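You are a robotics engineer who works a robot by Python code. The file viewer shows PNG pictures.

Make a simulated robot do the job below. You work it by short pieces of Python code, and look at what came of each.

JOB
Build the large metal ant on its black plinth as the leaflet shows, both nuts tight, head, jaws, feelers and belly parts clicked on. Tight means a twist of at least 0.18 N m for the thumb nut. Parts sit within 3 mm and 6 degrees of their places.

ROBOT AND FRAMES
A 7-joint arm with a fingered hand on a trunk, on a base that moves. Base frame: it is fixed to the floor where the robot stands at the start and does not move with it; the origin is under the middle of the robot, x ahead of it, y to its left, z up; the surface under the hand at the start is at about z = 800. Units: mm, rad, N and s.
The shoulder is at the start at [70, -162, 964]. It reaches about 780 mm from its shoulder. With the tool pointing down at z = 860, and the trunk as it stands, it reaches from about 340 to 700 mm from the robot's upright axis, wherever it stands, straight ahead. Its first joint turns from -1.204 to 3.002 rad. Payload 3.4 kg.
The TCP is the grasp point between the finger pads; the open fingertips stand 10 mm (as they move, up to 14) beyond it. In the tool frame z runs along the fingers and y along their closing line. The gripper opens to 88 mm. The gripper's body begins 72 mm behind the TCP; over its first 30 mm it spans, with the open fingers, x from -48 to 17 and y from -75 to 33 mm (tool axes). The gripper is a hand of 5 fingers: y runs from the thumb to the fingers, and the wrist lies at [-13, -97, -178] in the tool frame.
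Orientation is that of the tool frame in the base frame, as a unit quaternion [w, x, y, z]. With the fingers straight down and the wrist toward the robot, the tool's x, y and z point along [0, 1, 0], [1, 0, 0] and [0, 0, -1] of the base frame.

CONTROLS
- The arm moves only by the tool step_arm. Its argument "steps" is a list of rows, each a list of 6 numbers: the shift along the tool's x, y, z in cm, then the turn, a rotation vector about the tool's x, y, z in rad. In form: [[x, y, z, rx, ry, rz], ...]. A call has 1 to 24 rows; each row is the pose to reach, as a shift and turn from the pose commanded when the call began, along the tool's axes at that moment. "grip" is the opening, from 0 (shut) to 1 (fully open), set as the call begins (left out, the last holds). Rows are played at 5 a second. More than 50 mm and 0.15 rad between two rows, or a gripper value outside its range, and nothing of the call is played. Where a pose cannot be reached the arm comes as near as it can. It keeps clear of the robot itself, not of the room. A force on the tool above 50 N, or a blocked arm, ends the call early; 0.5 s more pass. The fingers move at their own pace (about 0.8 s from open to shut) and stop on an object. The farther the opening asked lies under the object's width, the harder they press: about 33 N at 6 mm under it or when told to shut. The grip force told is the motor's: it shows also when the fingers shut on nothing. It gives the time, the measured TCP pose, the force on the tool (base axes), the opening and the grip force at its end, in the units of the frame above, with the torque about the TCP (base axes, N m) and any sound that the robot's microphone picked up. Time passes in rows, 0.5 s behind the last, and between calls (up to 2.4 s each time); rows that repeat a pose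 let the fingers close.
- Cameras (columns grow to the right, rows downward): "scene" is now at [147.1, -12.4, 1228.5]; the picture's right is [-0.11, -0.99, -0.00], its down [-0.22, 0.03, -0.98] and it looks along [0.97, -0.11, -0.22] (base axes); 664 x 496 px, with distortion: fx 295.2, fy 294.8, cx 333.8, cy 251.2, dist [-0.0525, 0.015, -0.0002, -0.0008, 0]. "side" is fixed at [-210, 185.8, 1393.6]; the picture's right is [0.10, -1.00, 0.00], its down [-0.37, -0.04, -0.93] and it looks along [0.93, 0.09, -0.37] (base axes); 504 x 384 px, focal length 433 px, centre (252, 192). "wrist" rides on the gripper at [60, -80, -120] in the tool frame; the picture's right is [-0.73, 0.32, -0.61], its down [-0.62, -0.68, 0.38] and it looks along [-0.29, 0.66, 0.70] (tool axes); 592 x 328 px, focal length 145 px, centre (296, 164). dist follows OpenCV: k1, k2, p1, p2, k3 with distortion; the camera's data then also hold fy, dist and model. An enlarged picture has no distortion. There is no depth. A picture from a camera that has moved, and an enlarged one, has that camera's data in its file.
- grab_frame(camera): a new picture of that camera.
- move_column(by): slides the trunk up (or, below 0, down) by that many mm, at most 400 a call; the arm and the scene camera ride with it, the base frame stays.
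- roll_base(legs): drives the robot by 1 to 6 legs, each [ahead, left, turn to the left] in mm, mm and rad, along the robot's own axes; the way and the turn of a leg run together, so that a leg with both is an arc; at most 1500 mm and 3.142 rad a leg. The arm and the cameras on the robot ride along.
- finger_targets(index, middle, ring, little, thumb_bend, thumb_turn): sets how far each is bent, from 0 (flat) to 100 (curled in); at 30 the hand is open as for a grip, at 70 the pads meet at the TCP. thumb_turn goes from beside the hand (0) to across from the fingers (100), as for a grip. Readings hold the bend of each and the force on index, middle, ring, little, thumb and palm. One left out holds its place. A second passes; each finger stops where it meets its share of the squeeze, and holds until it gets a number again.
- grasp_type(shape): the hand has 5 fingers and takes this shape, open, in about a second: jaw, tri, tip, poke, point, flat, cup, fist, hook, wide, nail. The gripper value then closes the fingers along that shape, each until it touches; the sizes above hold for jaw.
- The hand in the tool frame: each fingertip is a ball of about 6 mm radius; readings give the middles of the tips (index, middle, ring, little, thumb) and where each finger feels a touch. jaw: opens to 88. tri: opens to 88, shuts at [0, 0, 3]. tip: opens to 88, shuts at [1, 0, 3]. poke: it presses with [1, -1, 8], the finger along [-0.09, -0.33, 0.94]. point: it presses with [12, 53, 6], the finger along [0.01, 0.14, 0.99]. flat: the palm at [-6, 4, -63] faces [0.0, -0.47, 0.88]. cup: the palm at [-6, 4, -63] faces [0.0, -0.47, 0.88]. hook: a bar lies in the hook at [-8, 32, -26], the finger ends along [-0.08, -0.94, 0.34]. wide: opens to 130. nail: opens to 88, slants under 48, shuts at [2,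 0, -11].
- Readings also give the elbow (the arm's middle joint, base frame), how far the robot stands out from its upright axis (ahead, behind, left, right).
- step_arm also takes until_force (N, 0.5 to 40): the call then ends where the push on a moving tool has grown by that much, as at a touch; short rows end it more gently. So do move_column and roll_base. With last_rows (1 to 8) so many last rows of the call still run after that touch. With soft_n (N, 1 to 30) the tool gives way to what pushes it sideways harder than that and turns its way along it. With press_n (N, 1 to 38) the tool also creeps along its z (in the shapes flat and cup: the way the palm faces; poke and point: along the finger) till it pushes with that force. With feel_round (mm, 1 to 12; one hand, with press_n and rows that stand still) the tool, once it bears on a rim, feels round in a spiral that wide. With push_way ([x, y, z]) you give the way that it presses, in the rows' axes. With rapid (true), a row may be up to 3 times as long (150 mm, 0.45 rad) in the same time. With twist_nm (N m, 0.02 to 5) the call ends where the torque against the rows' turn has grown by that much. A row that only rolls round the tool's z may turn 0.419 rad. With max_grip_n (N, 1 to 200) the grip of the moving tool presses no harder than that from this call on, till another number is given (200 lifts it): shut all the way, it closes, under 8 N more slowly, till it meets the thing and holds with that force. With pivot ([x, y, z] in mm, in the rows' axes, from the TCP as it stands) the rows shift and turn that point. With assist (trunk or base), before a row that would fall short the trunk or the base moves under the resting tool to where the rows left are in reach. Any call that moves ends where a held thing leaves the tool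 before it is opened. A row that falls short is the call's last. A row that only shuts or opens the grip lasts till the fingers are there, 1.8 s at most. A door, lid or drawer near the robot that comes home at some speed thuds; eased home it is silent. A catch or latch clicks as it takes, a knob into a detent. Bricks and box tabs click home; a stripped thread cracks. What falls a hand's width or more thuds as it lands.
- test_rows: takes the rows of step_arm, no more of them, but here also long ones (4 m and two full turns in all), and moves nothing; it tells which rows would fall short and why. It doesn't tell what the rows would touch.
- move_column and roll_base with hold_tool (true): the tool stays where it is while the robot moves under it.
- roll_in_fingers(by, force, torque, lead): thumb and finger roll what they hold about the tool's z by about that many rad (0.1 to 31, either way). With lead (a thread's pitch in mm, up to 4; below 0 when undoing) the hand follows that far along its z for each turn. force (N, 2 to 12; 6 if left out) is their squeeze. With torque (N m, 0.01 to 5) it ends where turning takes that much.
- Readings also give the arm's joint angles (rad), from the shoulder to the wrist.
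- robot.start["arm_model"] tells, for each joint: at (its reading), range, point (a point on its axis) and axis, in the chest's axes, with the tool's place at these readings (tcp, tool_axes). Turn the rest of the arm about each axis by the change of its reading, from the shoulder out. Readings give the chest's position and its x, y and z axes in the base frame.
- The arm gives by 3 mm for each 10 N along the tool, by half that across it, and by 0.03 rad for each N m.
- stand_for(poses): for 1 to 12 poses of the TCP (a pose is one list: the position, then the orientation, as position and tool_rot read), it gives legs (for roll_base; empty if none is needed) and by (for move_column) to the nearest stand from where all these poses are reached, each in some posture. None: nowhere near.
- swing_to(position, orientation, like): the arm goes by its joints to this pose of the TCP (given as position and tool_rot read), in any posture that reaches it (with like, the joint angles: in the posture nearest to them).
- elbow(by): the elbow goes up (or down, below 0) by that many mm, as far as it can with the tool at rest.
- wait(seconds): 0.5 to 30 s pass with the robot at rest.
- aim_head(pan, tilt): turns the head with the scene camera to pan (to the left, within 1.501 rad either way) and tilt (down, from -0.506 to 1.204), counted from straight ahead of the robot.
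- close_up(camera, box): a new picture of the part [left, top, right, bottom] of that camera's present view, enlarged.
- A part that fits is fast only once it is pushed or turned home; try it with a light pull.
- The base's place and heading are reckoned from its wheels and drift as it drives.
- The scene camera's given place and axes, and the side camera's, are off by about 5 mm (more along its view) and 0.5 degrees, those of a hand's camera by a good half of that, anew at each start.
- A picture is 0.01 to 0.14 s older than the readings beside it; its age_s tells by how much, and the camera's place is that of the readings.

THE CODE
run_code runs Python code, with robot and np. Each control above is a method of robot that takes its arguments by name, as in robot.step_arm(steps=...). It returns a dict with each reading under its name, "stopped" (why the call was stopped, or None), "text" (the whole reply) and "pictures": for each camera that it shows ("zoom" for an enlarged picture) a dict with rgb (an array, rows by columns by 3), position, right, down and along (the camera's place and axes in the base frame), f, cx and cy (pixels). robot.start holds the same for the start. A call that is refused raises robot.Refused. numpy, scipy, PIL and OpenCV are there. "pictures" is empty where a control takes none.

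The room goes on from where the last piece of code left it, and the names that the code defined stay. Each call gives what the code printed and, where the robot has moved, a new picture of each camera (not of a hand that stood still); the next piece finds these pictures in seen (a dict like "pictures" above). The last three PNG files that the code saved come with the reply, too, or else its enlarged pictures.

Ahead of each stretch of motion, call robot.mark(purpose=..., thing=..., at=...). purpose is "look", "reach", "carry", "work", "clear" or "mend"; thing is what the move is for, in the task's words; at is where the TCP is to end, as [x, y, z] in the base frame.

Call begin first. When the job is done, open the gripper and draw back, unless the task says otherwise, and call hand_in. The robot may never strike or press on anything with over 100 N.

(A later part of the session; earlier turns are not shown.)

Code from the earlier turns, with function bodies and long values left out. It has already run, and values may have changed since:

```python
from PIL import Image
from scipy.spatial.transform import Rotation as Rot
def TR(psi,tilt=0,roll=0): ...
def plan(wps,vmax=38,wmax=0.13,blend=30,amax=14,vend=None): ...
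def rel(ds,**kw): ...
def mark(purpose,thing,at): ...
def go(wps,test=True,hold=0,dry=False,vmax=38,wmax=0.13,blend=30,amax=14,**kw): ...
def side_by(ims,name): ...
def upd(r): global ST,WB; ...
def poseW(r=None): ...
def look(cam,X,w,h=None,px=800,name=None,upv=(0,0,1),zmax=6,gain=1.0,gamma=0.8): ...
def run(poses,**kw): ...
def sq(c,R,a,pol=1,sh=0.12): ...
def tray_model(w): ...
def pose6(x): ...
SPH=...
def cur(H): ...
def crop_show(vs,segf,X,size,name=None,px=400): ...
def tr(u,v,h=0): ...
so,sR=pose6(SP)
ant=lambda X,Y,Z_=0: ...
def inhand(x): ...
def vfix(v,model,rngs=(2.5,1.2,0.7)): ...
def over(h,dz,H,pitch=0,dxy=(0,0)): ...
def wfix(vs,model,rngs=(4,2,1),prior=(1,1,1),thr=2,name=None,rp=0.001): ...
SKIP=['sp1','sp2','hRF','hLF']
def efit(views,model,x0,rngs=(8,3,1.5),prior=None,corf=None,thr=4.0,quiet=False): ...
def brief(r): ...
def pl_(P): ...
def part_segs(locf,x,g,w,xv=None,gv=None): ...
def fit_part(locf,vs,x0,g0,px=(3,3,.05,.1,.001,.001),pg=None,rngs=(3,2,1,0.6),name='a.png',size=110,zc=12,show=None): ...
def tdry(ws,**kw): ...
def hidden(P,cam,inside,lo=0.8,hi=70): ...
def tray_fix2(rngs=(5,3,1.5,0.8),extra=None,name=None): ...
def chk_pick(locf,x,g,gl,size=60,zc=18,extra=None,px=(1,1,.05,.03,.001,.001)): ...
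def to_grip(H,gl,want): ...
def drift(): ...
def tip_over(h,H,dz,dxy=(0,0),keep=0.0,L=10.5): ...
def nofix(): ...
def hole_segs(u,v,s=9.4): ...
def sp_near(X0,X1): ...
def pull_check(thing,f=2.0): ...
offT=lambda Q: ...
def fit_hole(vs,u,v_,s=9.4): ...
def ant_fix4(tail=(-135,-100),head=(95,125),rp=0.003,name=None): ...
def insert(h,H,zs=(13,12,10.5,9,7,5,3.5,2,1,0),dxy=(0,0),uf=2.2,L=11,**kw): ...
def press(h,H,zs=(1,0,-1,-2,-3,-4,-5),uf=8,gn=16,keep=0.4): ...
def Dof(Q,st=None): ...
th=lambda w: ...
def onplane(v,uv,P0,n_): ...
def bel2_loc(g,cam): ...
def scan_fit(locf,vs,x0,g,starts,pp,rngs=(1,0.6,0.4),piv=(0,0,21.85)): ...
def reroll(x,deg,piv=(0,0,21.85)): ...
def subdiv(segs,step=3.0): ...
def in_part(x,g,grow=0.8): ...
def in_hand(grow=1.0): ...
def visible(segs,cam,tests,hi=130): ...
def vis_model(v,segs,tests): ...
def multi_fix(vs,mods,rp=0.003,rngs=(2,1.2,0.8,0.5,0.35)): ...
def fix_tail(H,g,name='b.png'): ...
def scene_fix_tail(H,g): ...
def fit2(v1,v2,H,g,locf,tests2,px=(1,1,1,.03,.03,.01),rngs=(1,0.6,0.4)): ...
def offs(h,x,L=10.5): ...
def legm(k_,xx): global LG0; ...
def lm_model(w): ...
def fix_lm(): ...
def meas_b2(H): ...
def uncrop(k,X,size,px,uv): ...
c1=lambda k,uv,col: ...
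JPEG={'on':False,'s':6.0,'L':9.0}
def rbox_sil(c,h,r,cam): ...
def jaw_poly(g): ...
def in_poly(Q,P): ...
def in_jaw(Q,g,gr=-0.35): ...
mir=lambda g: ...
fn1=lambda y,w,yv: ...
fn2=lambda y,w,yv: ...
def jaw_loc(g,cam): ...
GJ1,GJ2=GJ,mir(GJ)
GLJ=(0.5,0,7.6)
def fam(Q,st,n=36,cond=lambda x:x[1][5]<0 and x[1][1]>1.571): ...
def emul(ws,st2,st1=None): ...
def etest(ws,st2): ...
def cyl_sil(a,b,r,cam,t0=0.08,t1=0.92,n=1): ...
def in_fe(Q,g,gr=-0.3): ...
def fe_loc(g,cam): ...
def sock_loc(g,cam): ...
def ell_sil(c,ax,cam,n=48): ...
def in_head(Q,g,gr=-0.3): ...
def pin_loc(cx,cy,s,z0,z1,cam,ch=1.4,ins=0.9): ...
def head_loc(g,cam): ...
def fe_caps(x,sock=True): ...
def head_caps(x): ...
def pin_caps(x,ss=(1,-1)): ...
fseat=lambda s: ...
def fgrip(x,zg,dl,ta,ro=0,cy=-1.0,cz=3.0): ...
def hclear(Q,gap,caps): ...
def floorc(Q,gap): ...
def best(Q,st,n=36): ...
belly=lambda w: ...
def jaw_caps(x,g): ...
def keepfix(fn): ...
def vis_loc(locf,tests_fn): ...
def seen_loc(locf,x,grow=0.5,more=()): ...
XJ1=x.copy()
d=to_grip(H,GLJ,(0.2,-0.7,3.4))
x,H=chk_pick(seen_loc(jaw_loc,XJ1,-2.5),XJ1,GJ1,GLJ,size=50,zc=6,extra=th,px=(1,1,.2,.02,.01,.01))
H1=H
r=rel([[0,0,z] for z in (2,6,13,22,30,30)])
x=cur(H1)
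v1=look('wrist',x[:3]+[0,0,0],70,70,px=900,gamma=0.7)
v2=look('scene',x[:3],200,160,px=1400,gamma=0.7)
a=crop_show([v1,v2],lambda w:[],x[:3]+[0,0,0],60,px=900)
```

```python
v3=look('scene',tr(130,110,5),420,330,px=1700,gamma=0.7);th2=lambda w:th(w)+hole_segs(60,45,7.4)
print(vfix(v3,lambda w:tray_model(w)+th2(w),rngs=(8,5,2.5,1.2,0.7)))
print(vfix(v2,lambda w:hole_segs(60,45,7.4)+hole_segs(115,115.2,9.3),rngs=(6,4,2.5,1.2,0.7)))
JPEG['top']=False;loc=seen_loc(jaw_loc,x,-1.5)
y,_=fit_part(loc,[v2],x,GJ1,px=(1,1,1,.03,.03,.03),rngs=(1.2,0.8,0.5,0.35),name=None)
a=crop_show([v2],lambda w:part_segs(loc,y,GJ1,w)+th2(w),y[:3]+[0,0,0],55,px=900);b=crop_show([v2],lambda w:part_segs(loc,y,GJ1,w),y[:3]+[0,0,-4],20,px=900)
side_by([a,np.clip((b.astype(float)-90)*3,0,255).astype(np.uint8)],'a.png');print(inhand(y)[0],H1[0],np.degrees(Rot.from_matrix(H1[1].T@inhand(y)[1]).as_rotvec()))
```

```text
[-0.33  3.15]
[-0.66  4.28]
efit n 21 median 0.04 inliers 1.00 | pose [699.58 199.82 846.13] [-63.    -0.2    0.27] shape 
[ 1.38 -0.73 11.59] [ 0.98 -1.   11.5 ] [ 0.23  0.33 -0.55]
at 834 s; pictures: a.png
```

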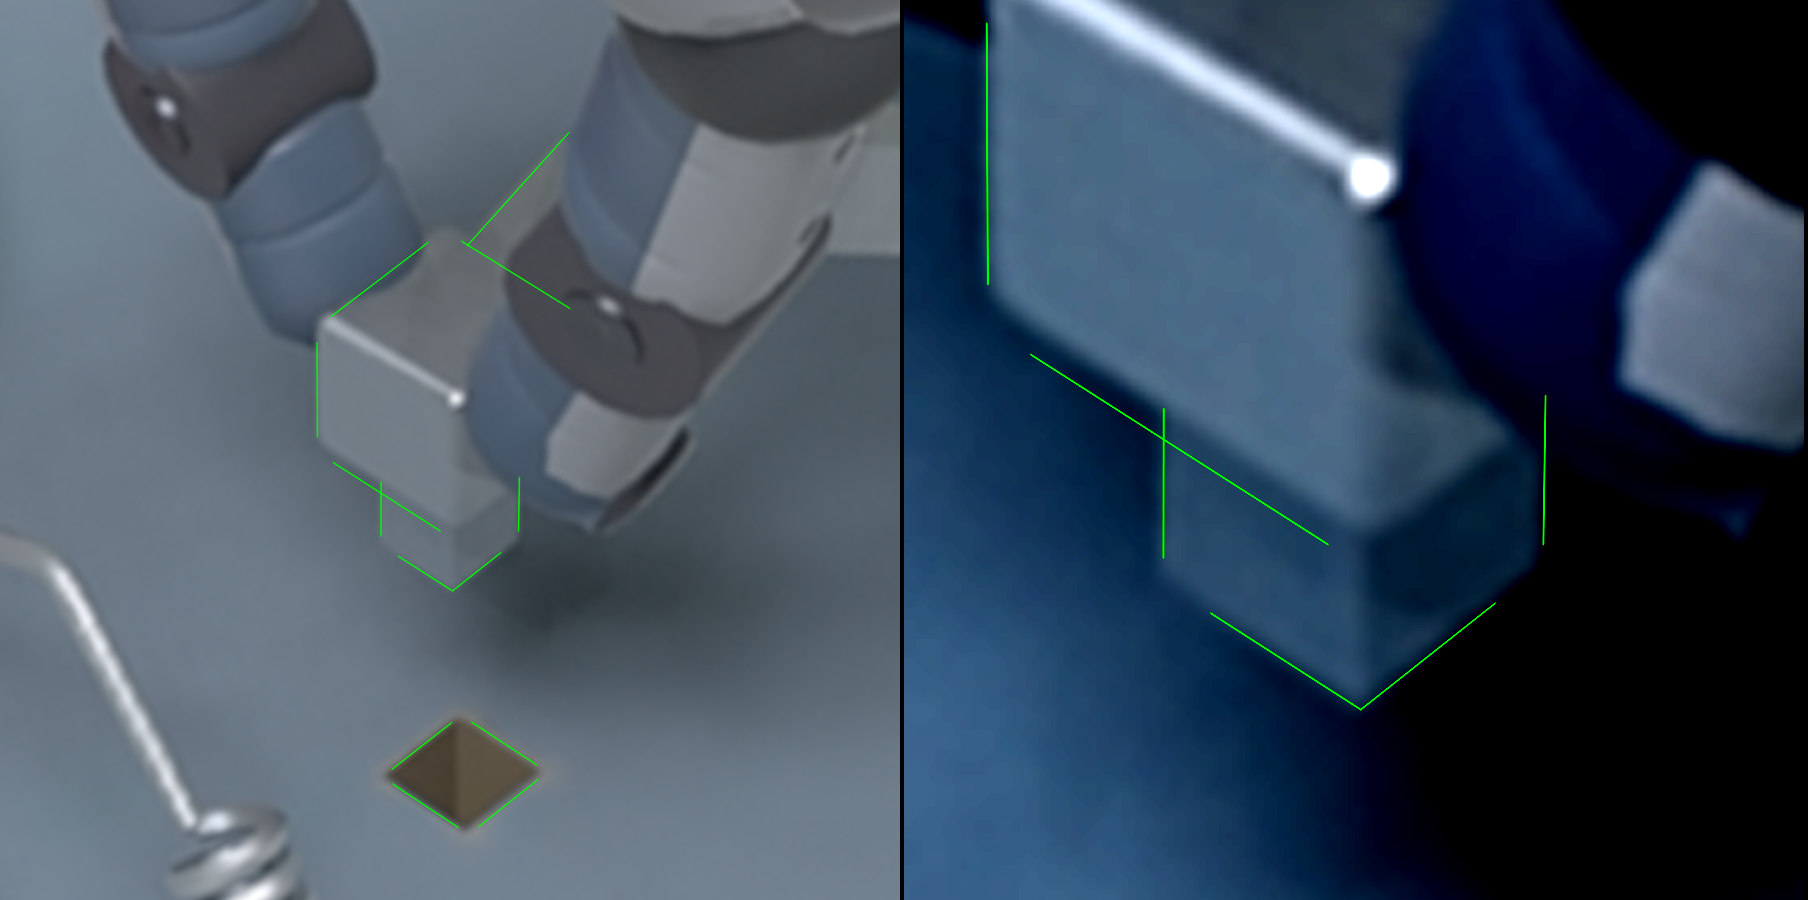

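```python
H1=inhand(y);d=drift();A=over('hJL',19,H1);A=(A[0]+d,A[1]);p,R=poseW()
ws=[(p+[3,12,42],R),(np.array([760,350,915.]),TR(0.28,0,0)),(A[0]+[-6,-22,34],TR(0.07,0,0)),A]
print(tdry(ws),d)
r=go(ws,blend=28)
def fix_head(tests=(),X0=60,name=None,rp=0.003):
    nofix();v=look('wrist',ant(95,0,0),120,120,px=1100,gamma=0.7)
    md=vis_model(v,sp_near(X0,125)(None),[in_hand(1.0)]+list(tests));wfix([v],md,rngs=(3,2,1.2,0.8,0.5,0.35),prior=(1.5,1.5,.7),rp=rp)
    if name: crop_show([v],md,ant(100,0,0),90,name,px=900)
    return v,md
if not r['stopped']:
    x=cur(H1);v,md=fix_head();x=cur(H1);v2=look('scene',ant(105,0,10),170,140,px=1400,gamma=0.7)
    crop_show([v,v2],lambda w:md(w)+part_segs(jaw_loc,x,GJ1,w),ant(110,5,10),90,'a.png',px=900);offs('hJL',x,9)
```

```text
(13, 'every row is in reach') [-2.32 -4.93  0.  ]
stopped: no | time_s=838.6 force=[0.8, 0.6, 0.1] gripper_width=7.1 finger forces=[7.1, 0.0, 0.0, 0.1, 7.1, 0.1] joint angles=[-0.84, 2.19, 0.34, 1.56, 1.28, -0.92, 1.64] elbow [ 684.   99. 1179.]
   > touch: [[0.6, 5.8, 3.0], -, -, -, [0.5, -5.9, 2.1]]
   at [826.27 517.54 877.66] off [ 2.78  5.83 -0.05] deg [ 0.2  -0.09  0.23]
efit n 155 median 0.02 inliers 1.00 | hand pose fix [-2.02 -0.36 -1.08] [ 0.17 -0.08 -0.21] (was [-0.65  0.11 -0.04] )
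off seat [-0.5  -0.83 17.92] peg tip [-0.56 -0.8   8.92] deg about x,y,z [0.2 0.4 0. ]
at 839 s; pictures: scene, wrist, side, a.png
```

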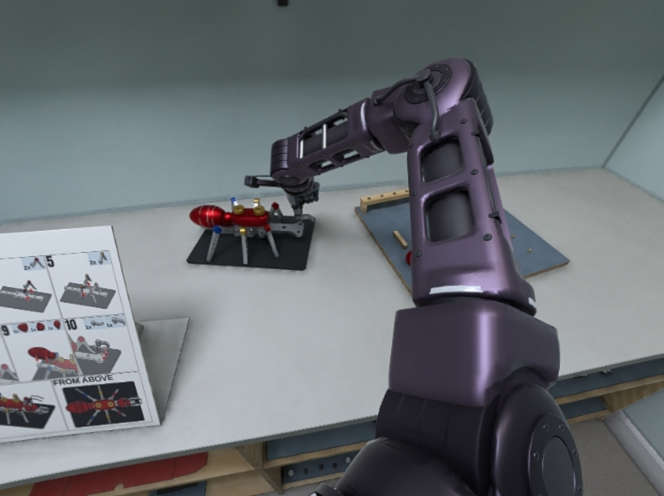

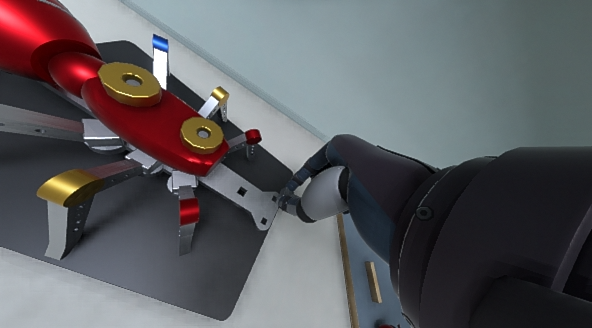

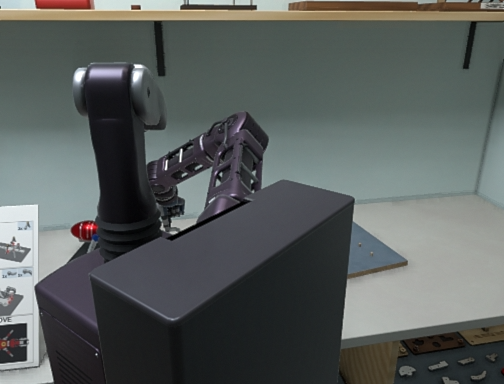

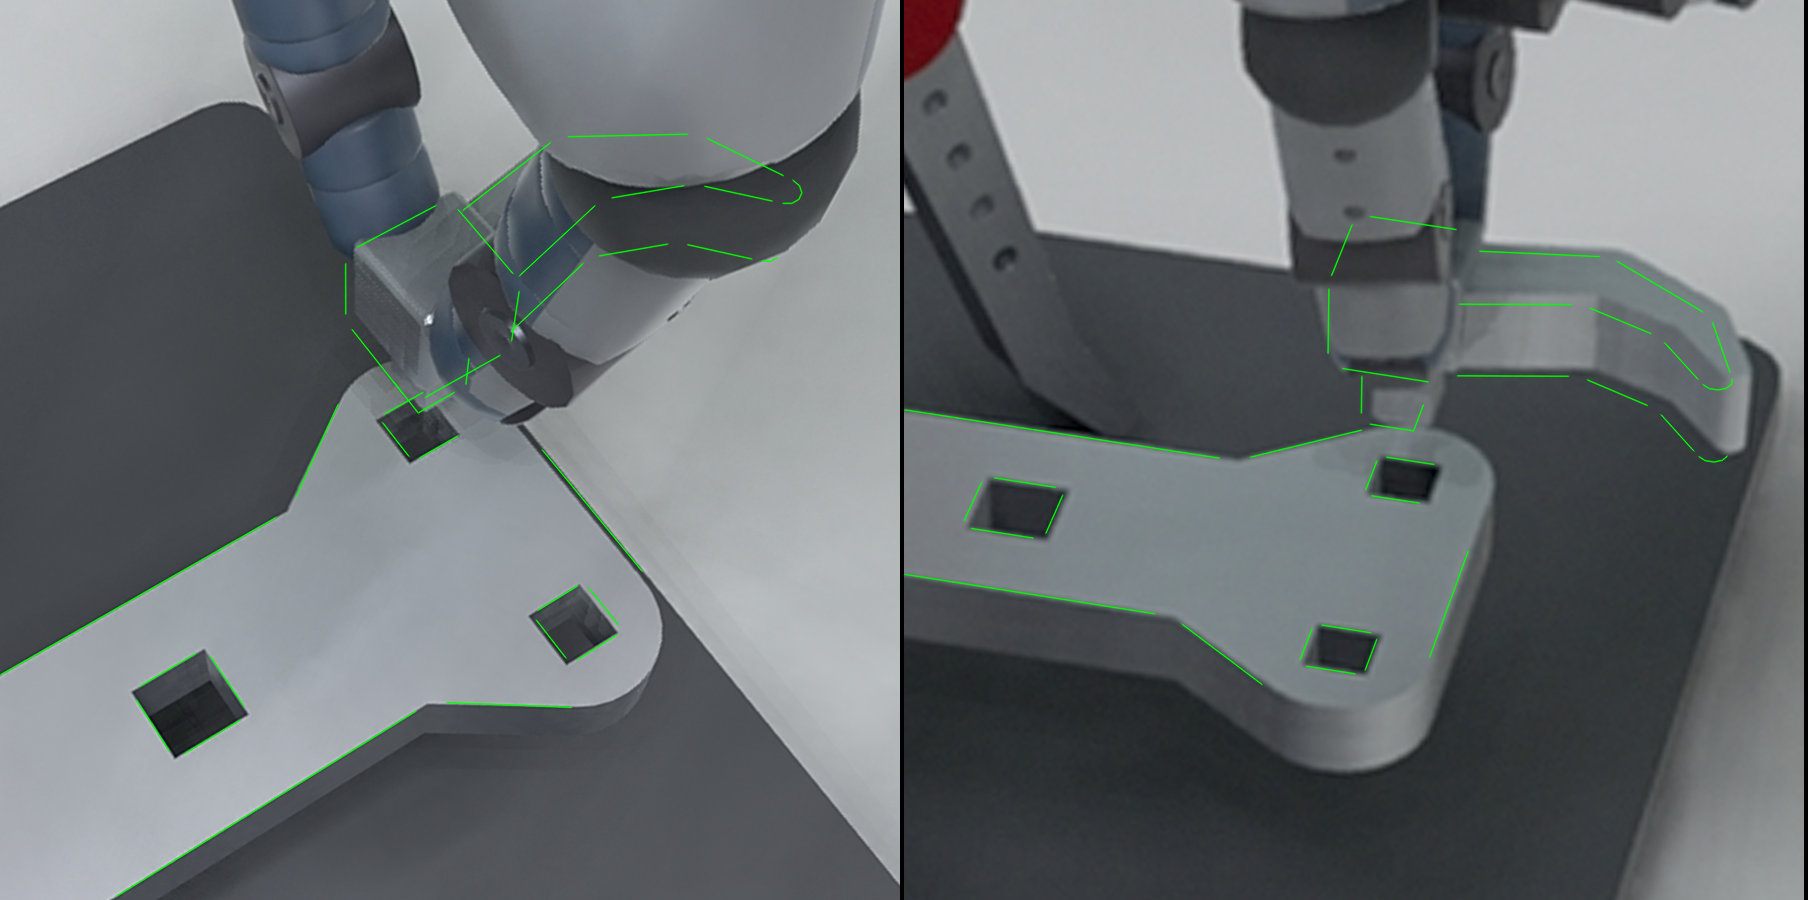

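```python
md2=vis_model(v2,sp_near(60,125)(None),[in_hand(1.0)]);print(vfix(v2,md2,rngs=(2,1.2,0.7,0.4)))
def jh(y,w,ss=(1,-1)): return sum([sq(ant(y[0],s*y[1]+y[3],0),sR,y[2],pol=0) for s in ss],[])
yh=efit([v],lambda y,w:jh(y,w,(-1,)),[113,14,6.6,0],rngs=(0.7,0.5,0.3),prior=(1,1,.3,.001));print(yh)
yh2=efit([v2],jh,[113,14,6.6,0],rngs=(0.7,0.5,0.3),prior=(1,1,.3,1));print(yh2)
yH=efit([v],lambda y,w:sq(ant(y[0],y[1],0),sR,y[2],pol=0),[75.8,0,8.55],rngs=(0.7,0.5,0.3),prior=(1,1,.3));print(yH)
yH2=efit([v2],lambda y,w:sq(ant(y[0],y[1],0),sR,y[2],pol=0),[75.8,0,8.55],rngs=(0.7,0.5,0.3),prior=(1,1,.3));print(yH2)
JPEG['top']=True
def meas_part(locf,H,g,h,L,v,v2,grow=-1.5,px=(1.5,1.5,1.5,.04,.04,.04),rngs=(1.5,1,0.6,0.4),size=70,zc=3,more=(),extra=lambda w:[]):
    x0=cur(H);loc=seen_loc(locf,x0,grow,more);vs=[u for u in (v,v2) if u is not None]
    x,_=fit_part(loc,vs,x0,g,px=px,rngs=rngs,name=None);offs(h,x,L)
    crop_show(vs,lambda w:part_segs(loc,x,g,w)+extra(w),x[:3]+pose6(x)[1]@[size*0.12,0,zc],size,'a.png',px=900);return x,inhand(x)
x,H=meas_part(jaw_loc,H1,GJ1,'hJL',9,v,v2,extra=md2)
```

```text
[ 0.06 -0.35]
efit n 20 median 0.01 inliers 1.00 | [112.52  13.92   6.47   0.  ]
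efit n 28 median 0.04 inliers 1.00 | [112.91  14.     6.29   0.01]
efit n 27 median 0.01 inliers 1.00 | [75.77  0.    8.44]
efit n 20 median 0.03 inliers 1.00 | [75.92 -0.07  8.33]
efit n 95 median 0.04 inliers 1.00 | pose [823.93 517.5  866.21] [-86.17   0.84  -1.87] shape 
off seat [ 0.48 -1.02 19.09] peg tip [ 0.35 -1.32 10.1 ] deg about x,y,z [-1.9  0.8  1. ]
at 839 s; pictures: a.png
```

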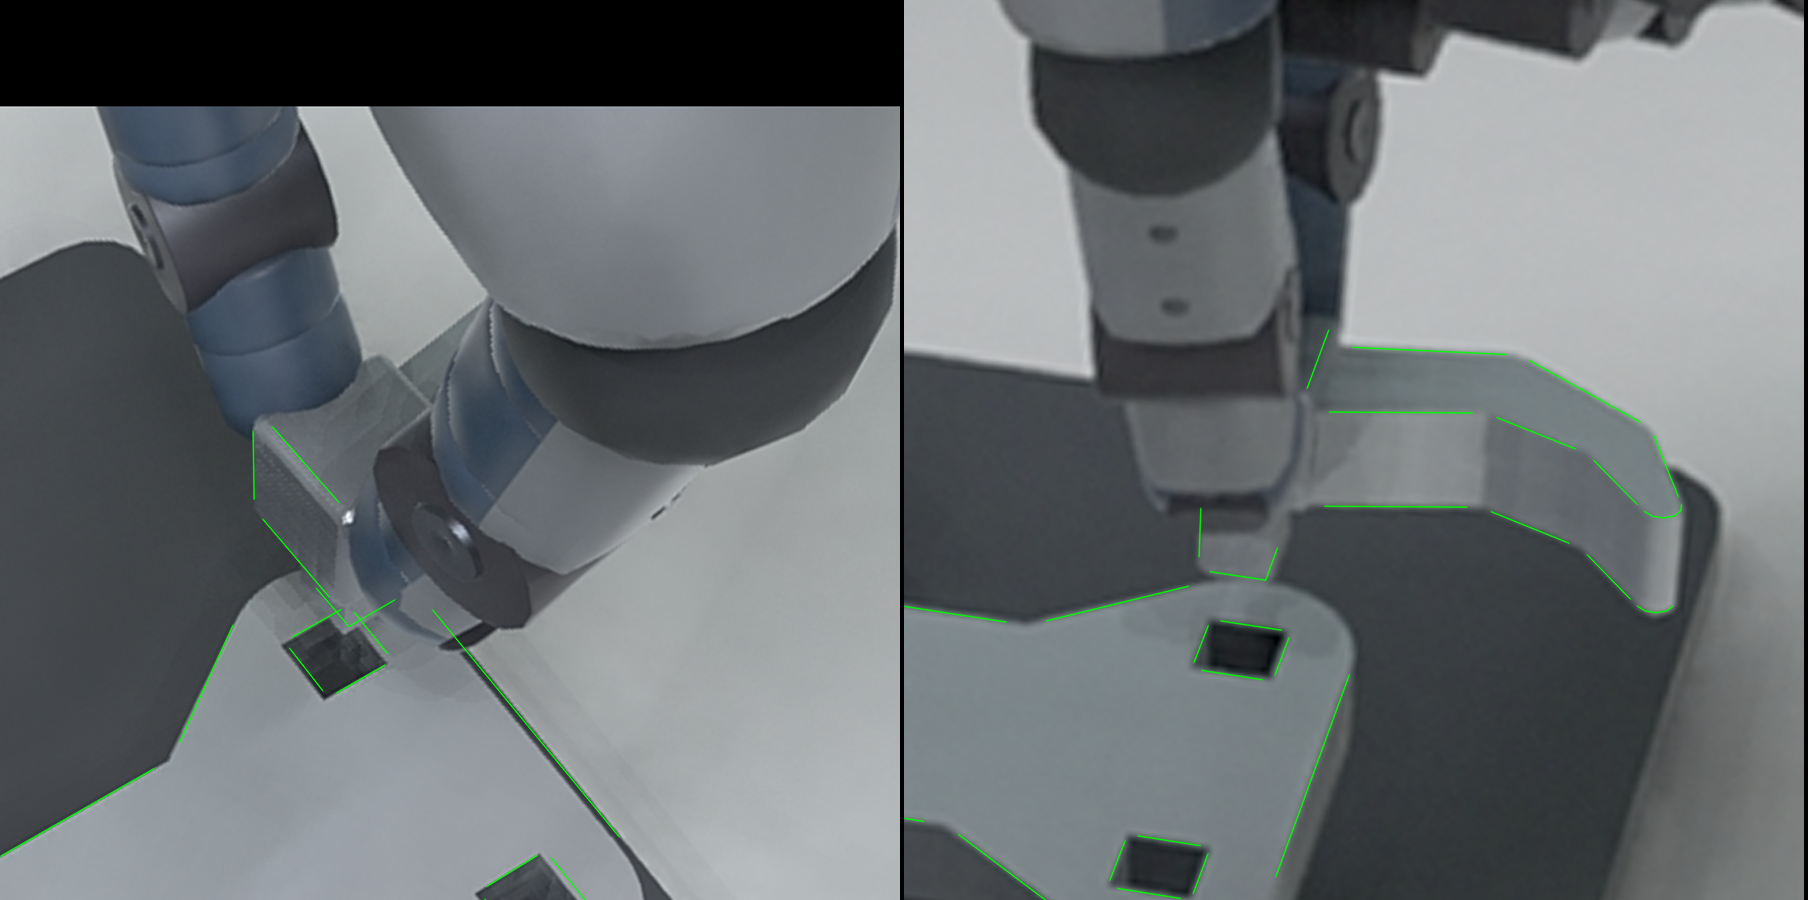

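```python
SPH['hJL']=(112.8,14);SPH['hJR']=(112.8,-14)
def holes_model(skip=()):
    out=[]
    for k,s in (('hH',8.45),('hJL',6.45),('hJR',6.45)):
        if k not in SKIP and k not in skip: out+=sq(ant(*SPH[k]),sR,s,pol=0)
    for s in (1,-1):
        for a,b in [((70,13),(94,13)),((97,13.9),(107,21.1))]: out.append((ant(a[0],s*a[1]),ant(b[0],s*b[1]),0))
    return out
def in_loc(x,fn):
    o,R_=pose6(x);return lambda Q:fn((Q-o)@R_)
def fix_both(tests=(),segs=None,rp=0.003,scene=True,cen=(95,0,0)):
    nofix();segs=segs or holes_model();v=look('wrist',ant(*cen),130,130,px=1200,gamma=0.7);tests=[in_hand(0.5)]+list(tests)
    md=vis_model(v,segs,tests);wfix([v],md,rngs=(3,2,1.2,0.8,0.5,0.35),prior=(1.5,1.5,.7),rp=rp);v2=md2=None
    if scene:
        v2=look('scene',ant(cen[0]+10,0,cen[2]+12),170,140,px=1400,gamma=0.7);md2=vis_model(v2,segs,tests);print('scene fix',vfix(v2,md2,rngs=(2.5,1.2,0.7,0.4)))
    return v,v2,(lambda w:md(w) if w['rgb'].shape==v['rgb'].shape else md2(w))
def jaw_test(x,g): return in_loc(x,lambda Q:in_jaw(Q,g,0.6)|((np.abs(Q[:,:2]).max(1)<3.6)&(Q[:,2]>-9.6)&(Q[:,2]<1)))
v,v2,md=fix_both([jaw_test(x,GJ1)])
x,H=meas_part(jaw_loc,H,GJ1,'hJL',9,v,v2,extra=md,rngs=(1,0.6,0.4));print(H[0],H1[0])
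```

```text
efit n 123 median 0.03 inliers 1.00 | hand pose fix [-2.24 -0.27 -0.36] [-0.    0.06 -0.25] (was [-0.65  0.11 -0.04] )
scene fix [ 0.17 -0.52]
efit n 99 median 0.04 inliers 1.00 | pose [824.03 517.35 866.26] [-86.97   0.71  -2.39] shape 
off seat [ 0.84 -0.94 19.13] peg tip [ 0.73 -1.31 10.14] deg about x,y,z [-2.4  0.7  0.2]
[ 0.19 -0.58 11.09] [ 1.38 -0.73 11.59]
at 839 s; pictures: a.png
```

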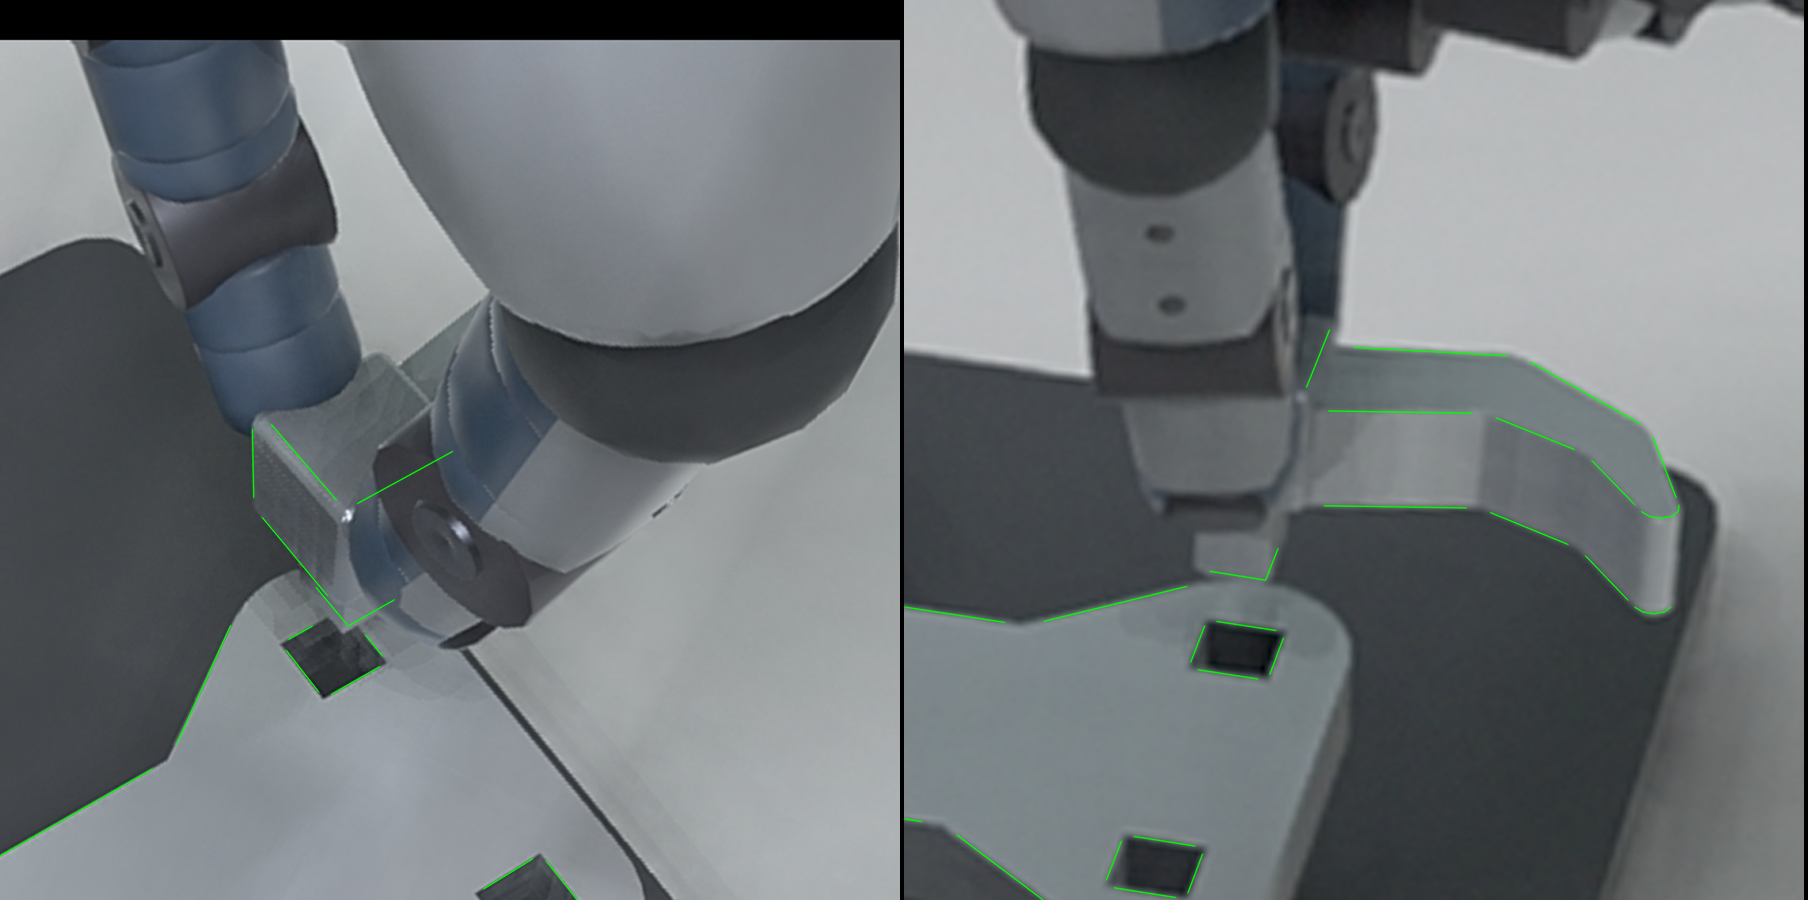

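```python
A=tip_over('hJL',H,11.5,keep=0.5,L=9);p,R=poseW()
r=run([(p*.35+A[0]*.65+[0,0,0.5],A[1]),A,A],until_force=2.5)
v,v2,md=fix_both([jaw_test(cur(H),GJ1)])
x,H=meas_part(jaw_loc,H,GJ1,'hJL',9,v,v2,extra=md,rngs=(1,0.6,0.4),px=(1,1,1,.02,.02,.02),size=60);print(H[0])
```

```text
stopped: no | time_s=839.3 force=[0.3, 0.0, 0.1] gripper_width=7.1 finger forces=[7.0, 0.0, 0.0, 0.1, 7.1, 0.1] joint angles=[-0.86, 2.2, 0.34, 1.56, 1.25, -0.91, 1.67] elbow [ 687.  102. 1176.]
   > touch: [[0.6, 6.0, 3.5], -, -, -, [0.0, -6.1, 1.3]]
   at [827.56 516.58 870.23] off [ 2.01 -1.43  0.51] deg [-0.07  0.06  0.3 ]
efit n 121 median 0.03 inliers 1.00 | hand pose fix [-0.38 -0.44 -0.1 ] [-0.01  0.07 -0.18] (was [ 0.8  -0.7  -0.17] )
scene fix [-0.02 -0.34]
efit n 88 median 0.05 inliers 1.00 | pose [825.53 517.12 859.47] [-86.41   0.54  -1.55] shape 
off seat [ 1.14  0.55 12.35] peg tip [1.06 0.31 3.35] deg about x,y,z [-1.6  0.5  0.8]
[ 0.36 -0.95 10.82]
at 839 s; pictures: scene, wrist, side, a.png
```

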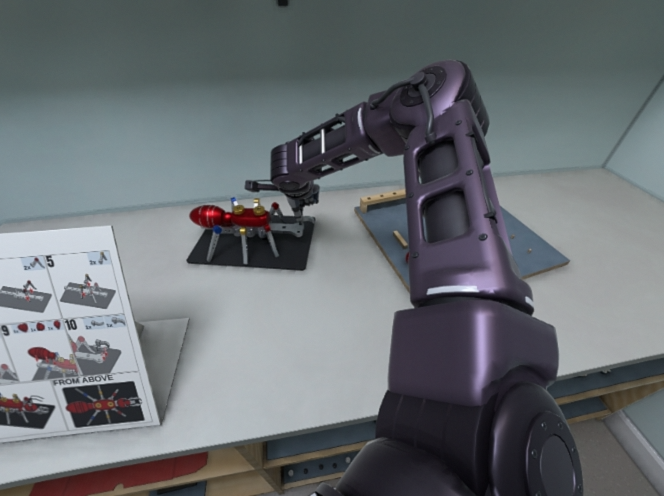

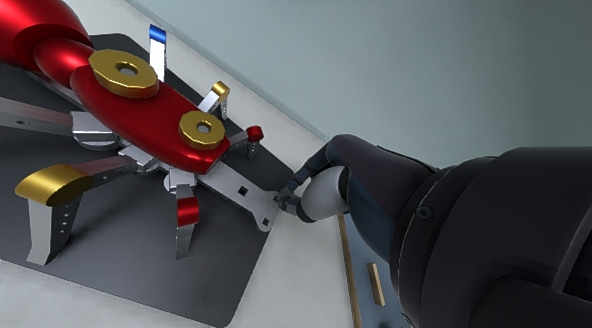

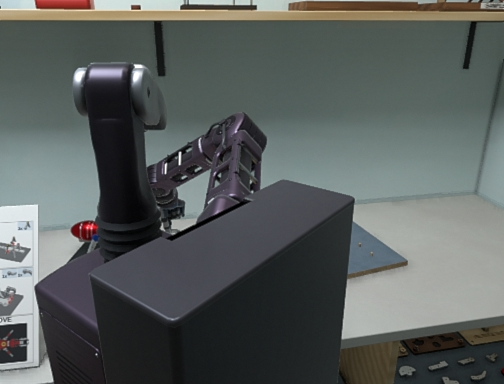

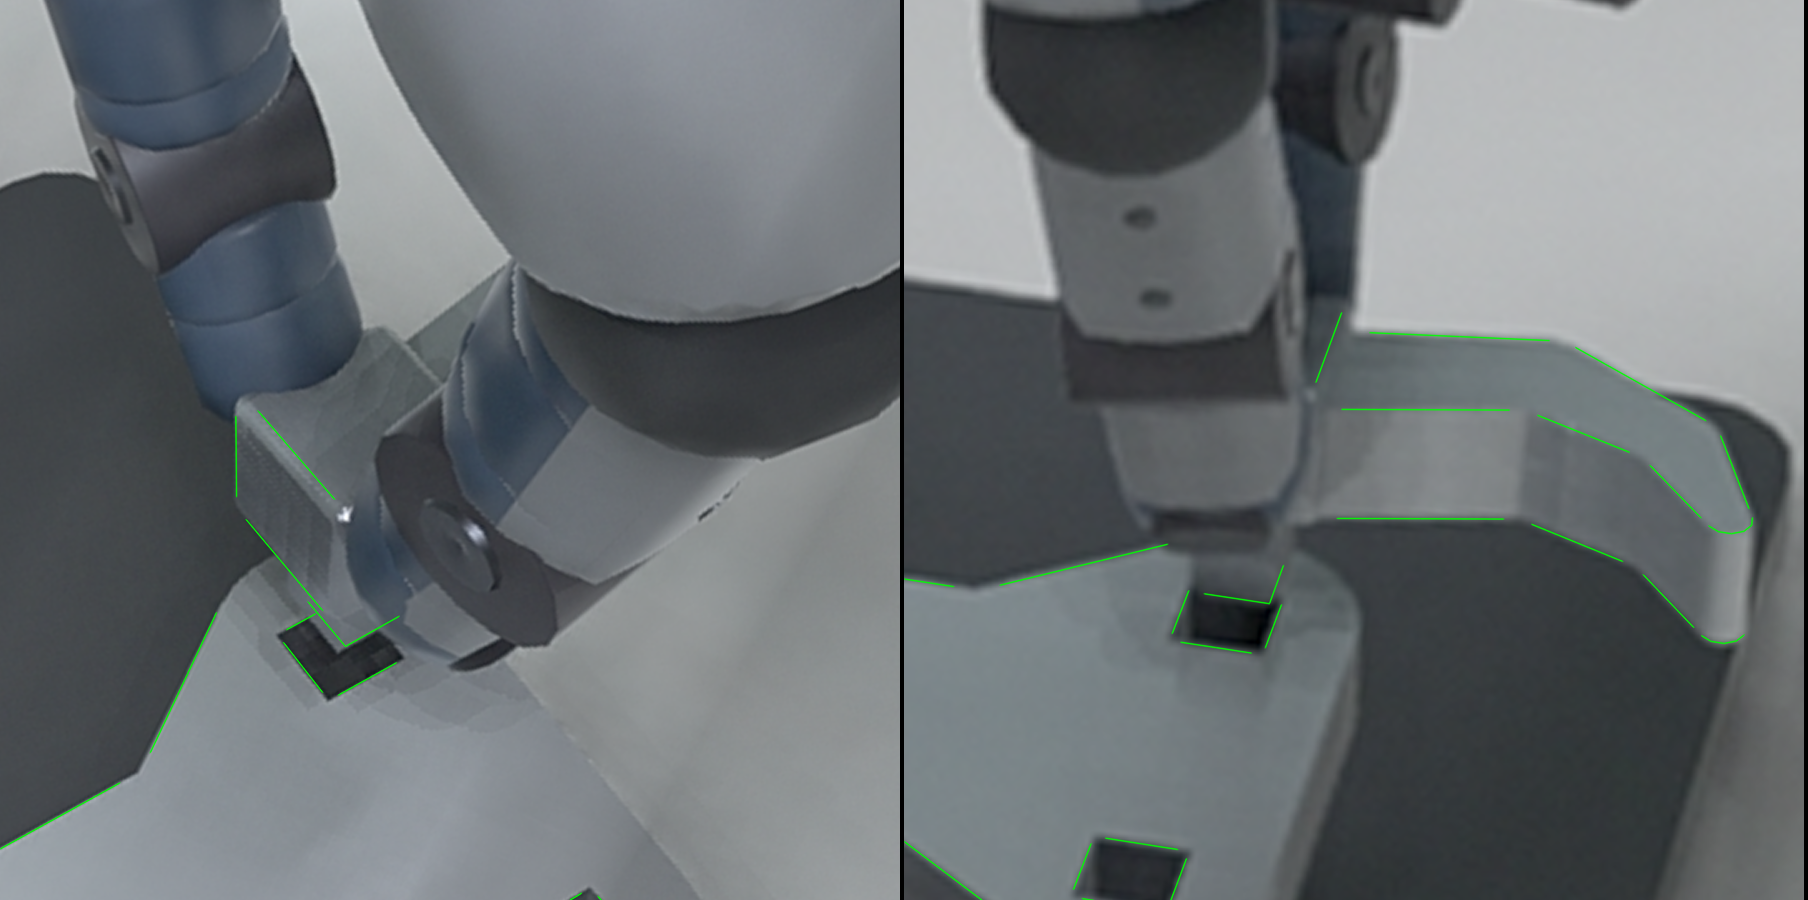

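```python
r=run([tip_over('hJL',H,z,dxy=(0.15,0),L=9,keep=0.5) for z in (11.8,11,10,8.5,7,5,3.5,2,1,0)],until_force=2.2)
v,v2,md=fix_both([jaw_test(cur(H),GJ1)])
JPEG['on']=False
x,H=meas_part(jaw_loc,H,GJ1,'hJL',9,v,v2,extra=md,rngs=(1.5,1,0.6,0.4),px=(1,1,1,.03,.03,.03),size=60);print(H[0])
```

```text
stopped: stopped in row 7: the force on the tool  | time_s=841.1 force=[0.0, -0.4, -1.1] gripper_width=8.1 finger forces=[5.7, 0.1, 0.1, 0.0, 5.3, 0.0] joint angles=[-0.87, 2.21, 0.33, 1.57, 1.21, -0.92, 1.72] elbow [ 687.  103. 1175.]
   > touch: [[1.4, 5.6, 3.1], -, -, -, [0.7, -5.9, 0.6]]
   at [826.57 515.72 865.62] off [ 0.83 -2.05  7.66] deg [-0.21 -0.06  0.09]
efit n 117 median 0.02 inliers 1.00 | hand pose fix [-0.63 -1.24  0.27] [ 0.02  0.02 -0.2 ] (was [ 0.59 -0.72  0.42] )
scene fix [-0.1  -0.29]
efit n 93 median 0.05 inliers 1.00 | pose [824.95 516.78 855.21] [-88.12   5.65  -0.77] shape 
off seat [ 1.45 -0.05  8.08] peg tip [ 0.56 -0.15 -0.87] deg about x,y,z [-0.7  5.7 -0.9]
[ 1.72 -0.64 10.24]
at 841 s; pictures: scene, wrist, side, a.png
```

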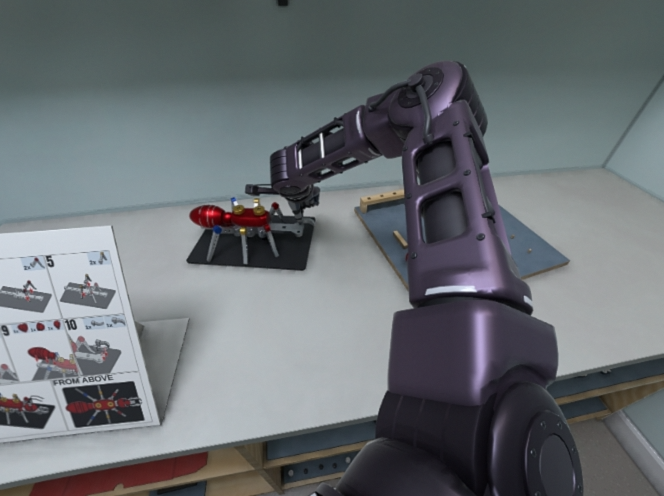

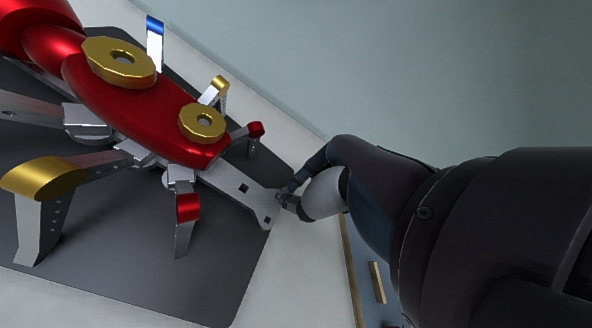

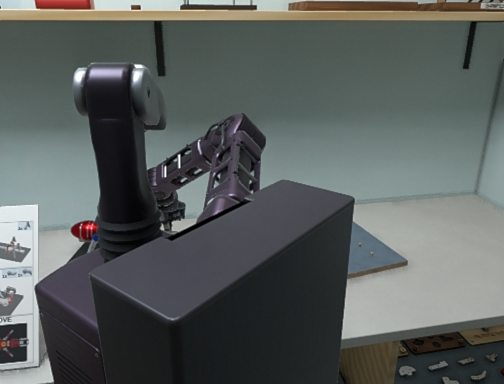

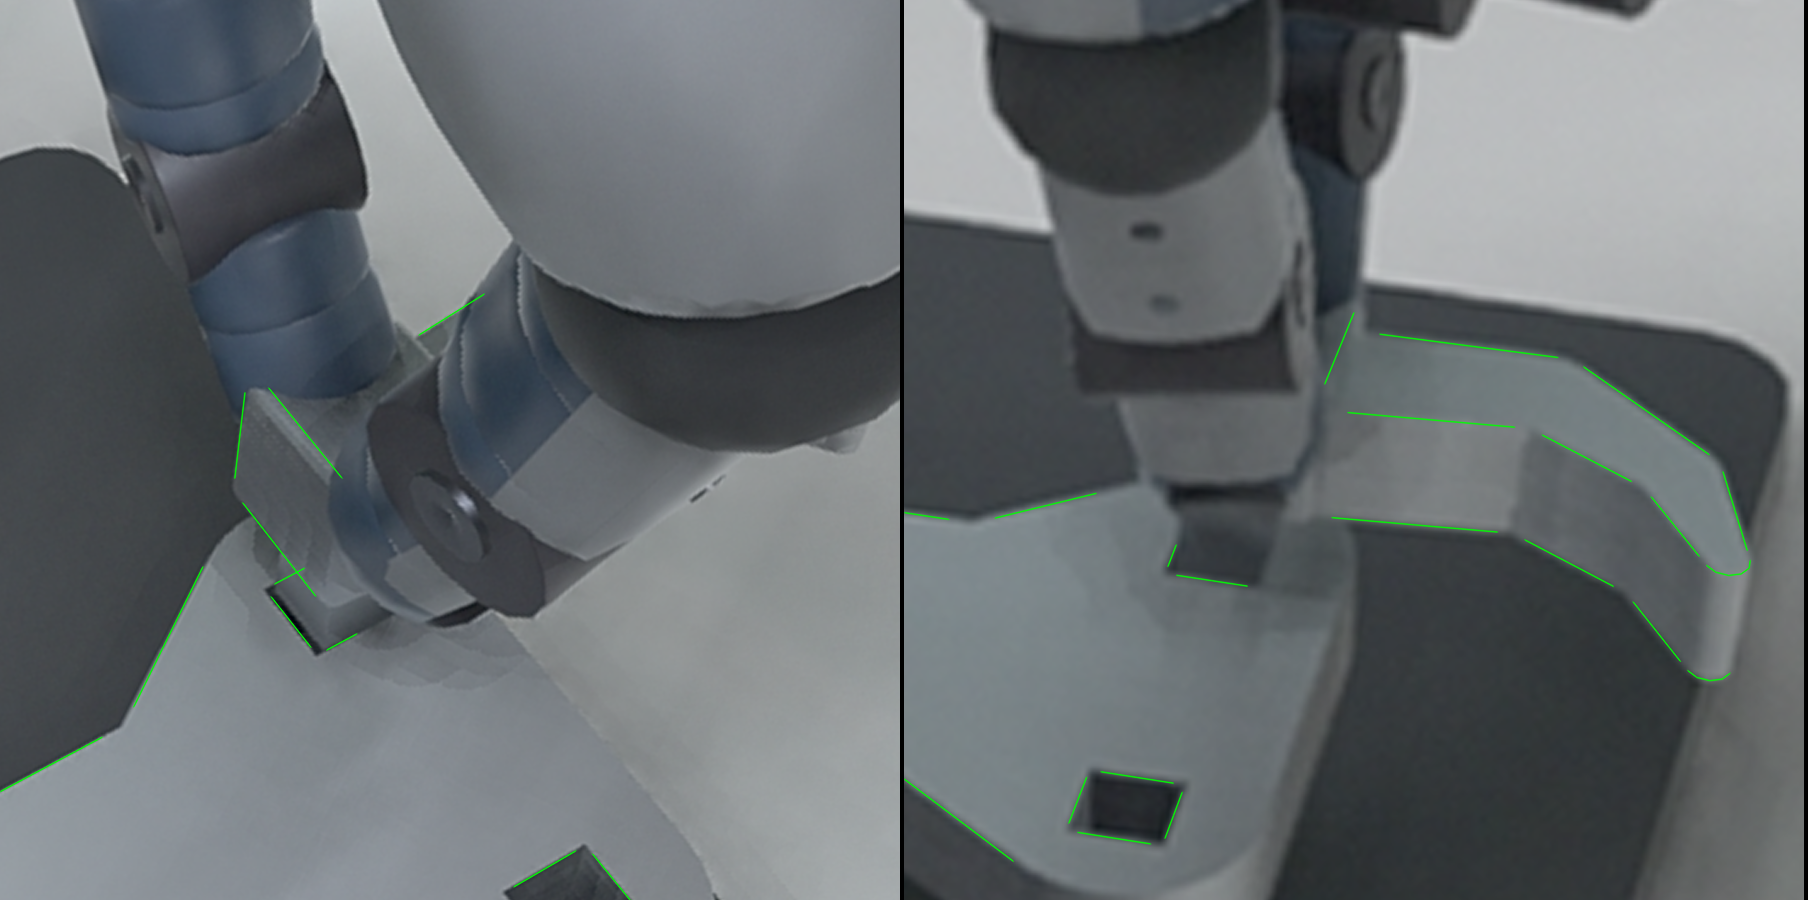

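```python
A=tip_over('hJL',H,8.0,dxy=(0.1,-0.05),L=9,keep=0.0);p,R=poseW();print(A[0]-p)
r=run(plan([A],vmax=10,wmax=0.05)+[A],until_force=3)
v,v2,md=fix_both([jaw_test(cur(H),GJ1)])
x,H=meas_part(jaw_loc,H,GJ1,'hJL',9,v,v2,extra=md,rngs=(1.5,1,0.6,0.4),px=(1,1,1,.03,.03,.03),size=60);print(H[0])
```

```text
[-0.23  2.37  0.03]
stopped: no | time_s=842.2 force=[1.1, -1.2, -0.2] gripper_width=8.1 finger forces=[5.6, 0.1, 0.0, 0.0, 5.4, 0.0] joint angles=[-0.91, 2.28, 0.33, 1.54, 1.25, -0.97, 1.68] elbow [ 689.  124. 1177.]
   > touch: [[1.2, 6.4, 3.0], -, -, -, [1.8, -7.0, 1.8]]
   at [826.5  518.89 866.12] off [1.37 1.36 0.62] deg [ 0.06 -0.18 -0.18]
efit n 114 median 0.02 inliers 1.00 | hand pose fix [-0.8  -0.22 -0.43] [ 0.    0.05 -0.17] (was [ 0.82  0.25 -0.38] )
scene fix [-0.13 -0.31]
efit n 86 median 0.06 inliers 1.00 | pose [824.48 518.79 855.85] [-86.89  -1.16   0.36] shape 
off seat [-0.58 -0.41  8.72] peg tip [-0.4  -0.35 -0.27] deg about x,y,z [ 0.4 -1.2  0.3]
[ 1.52 -0.83 10.09]
at 842 s; pictures: scene, wrist, side, a.png
```

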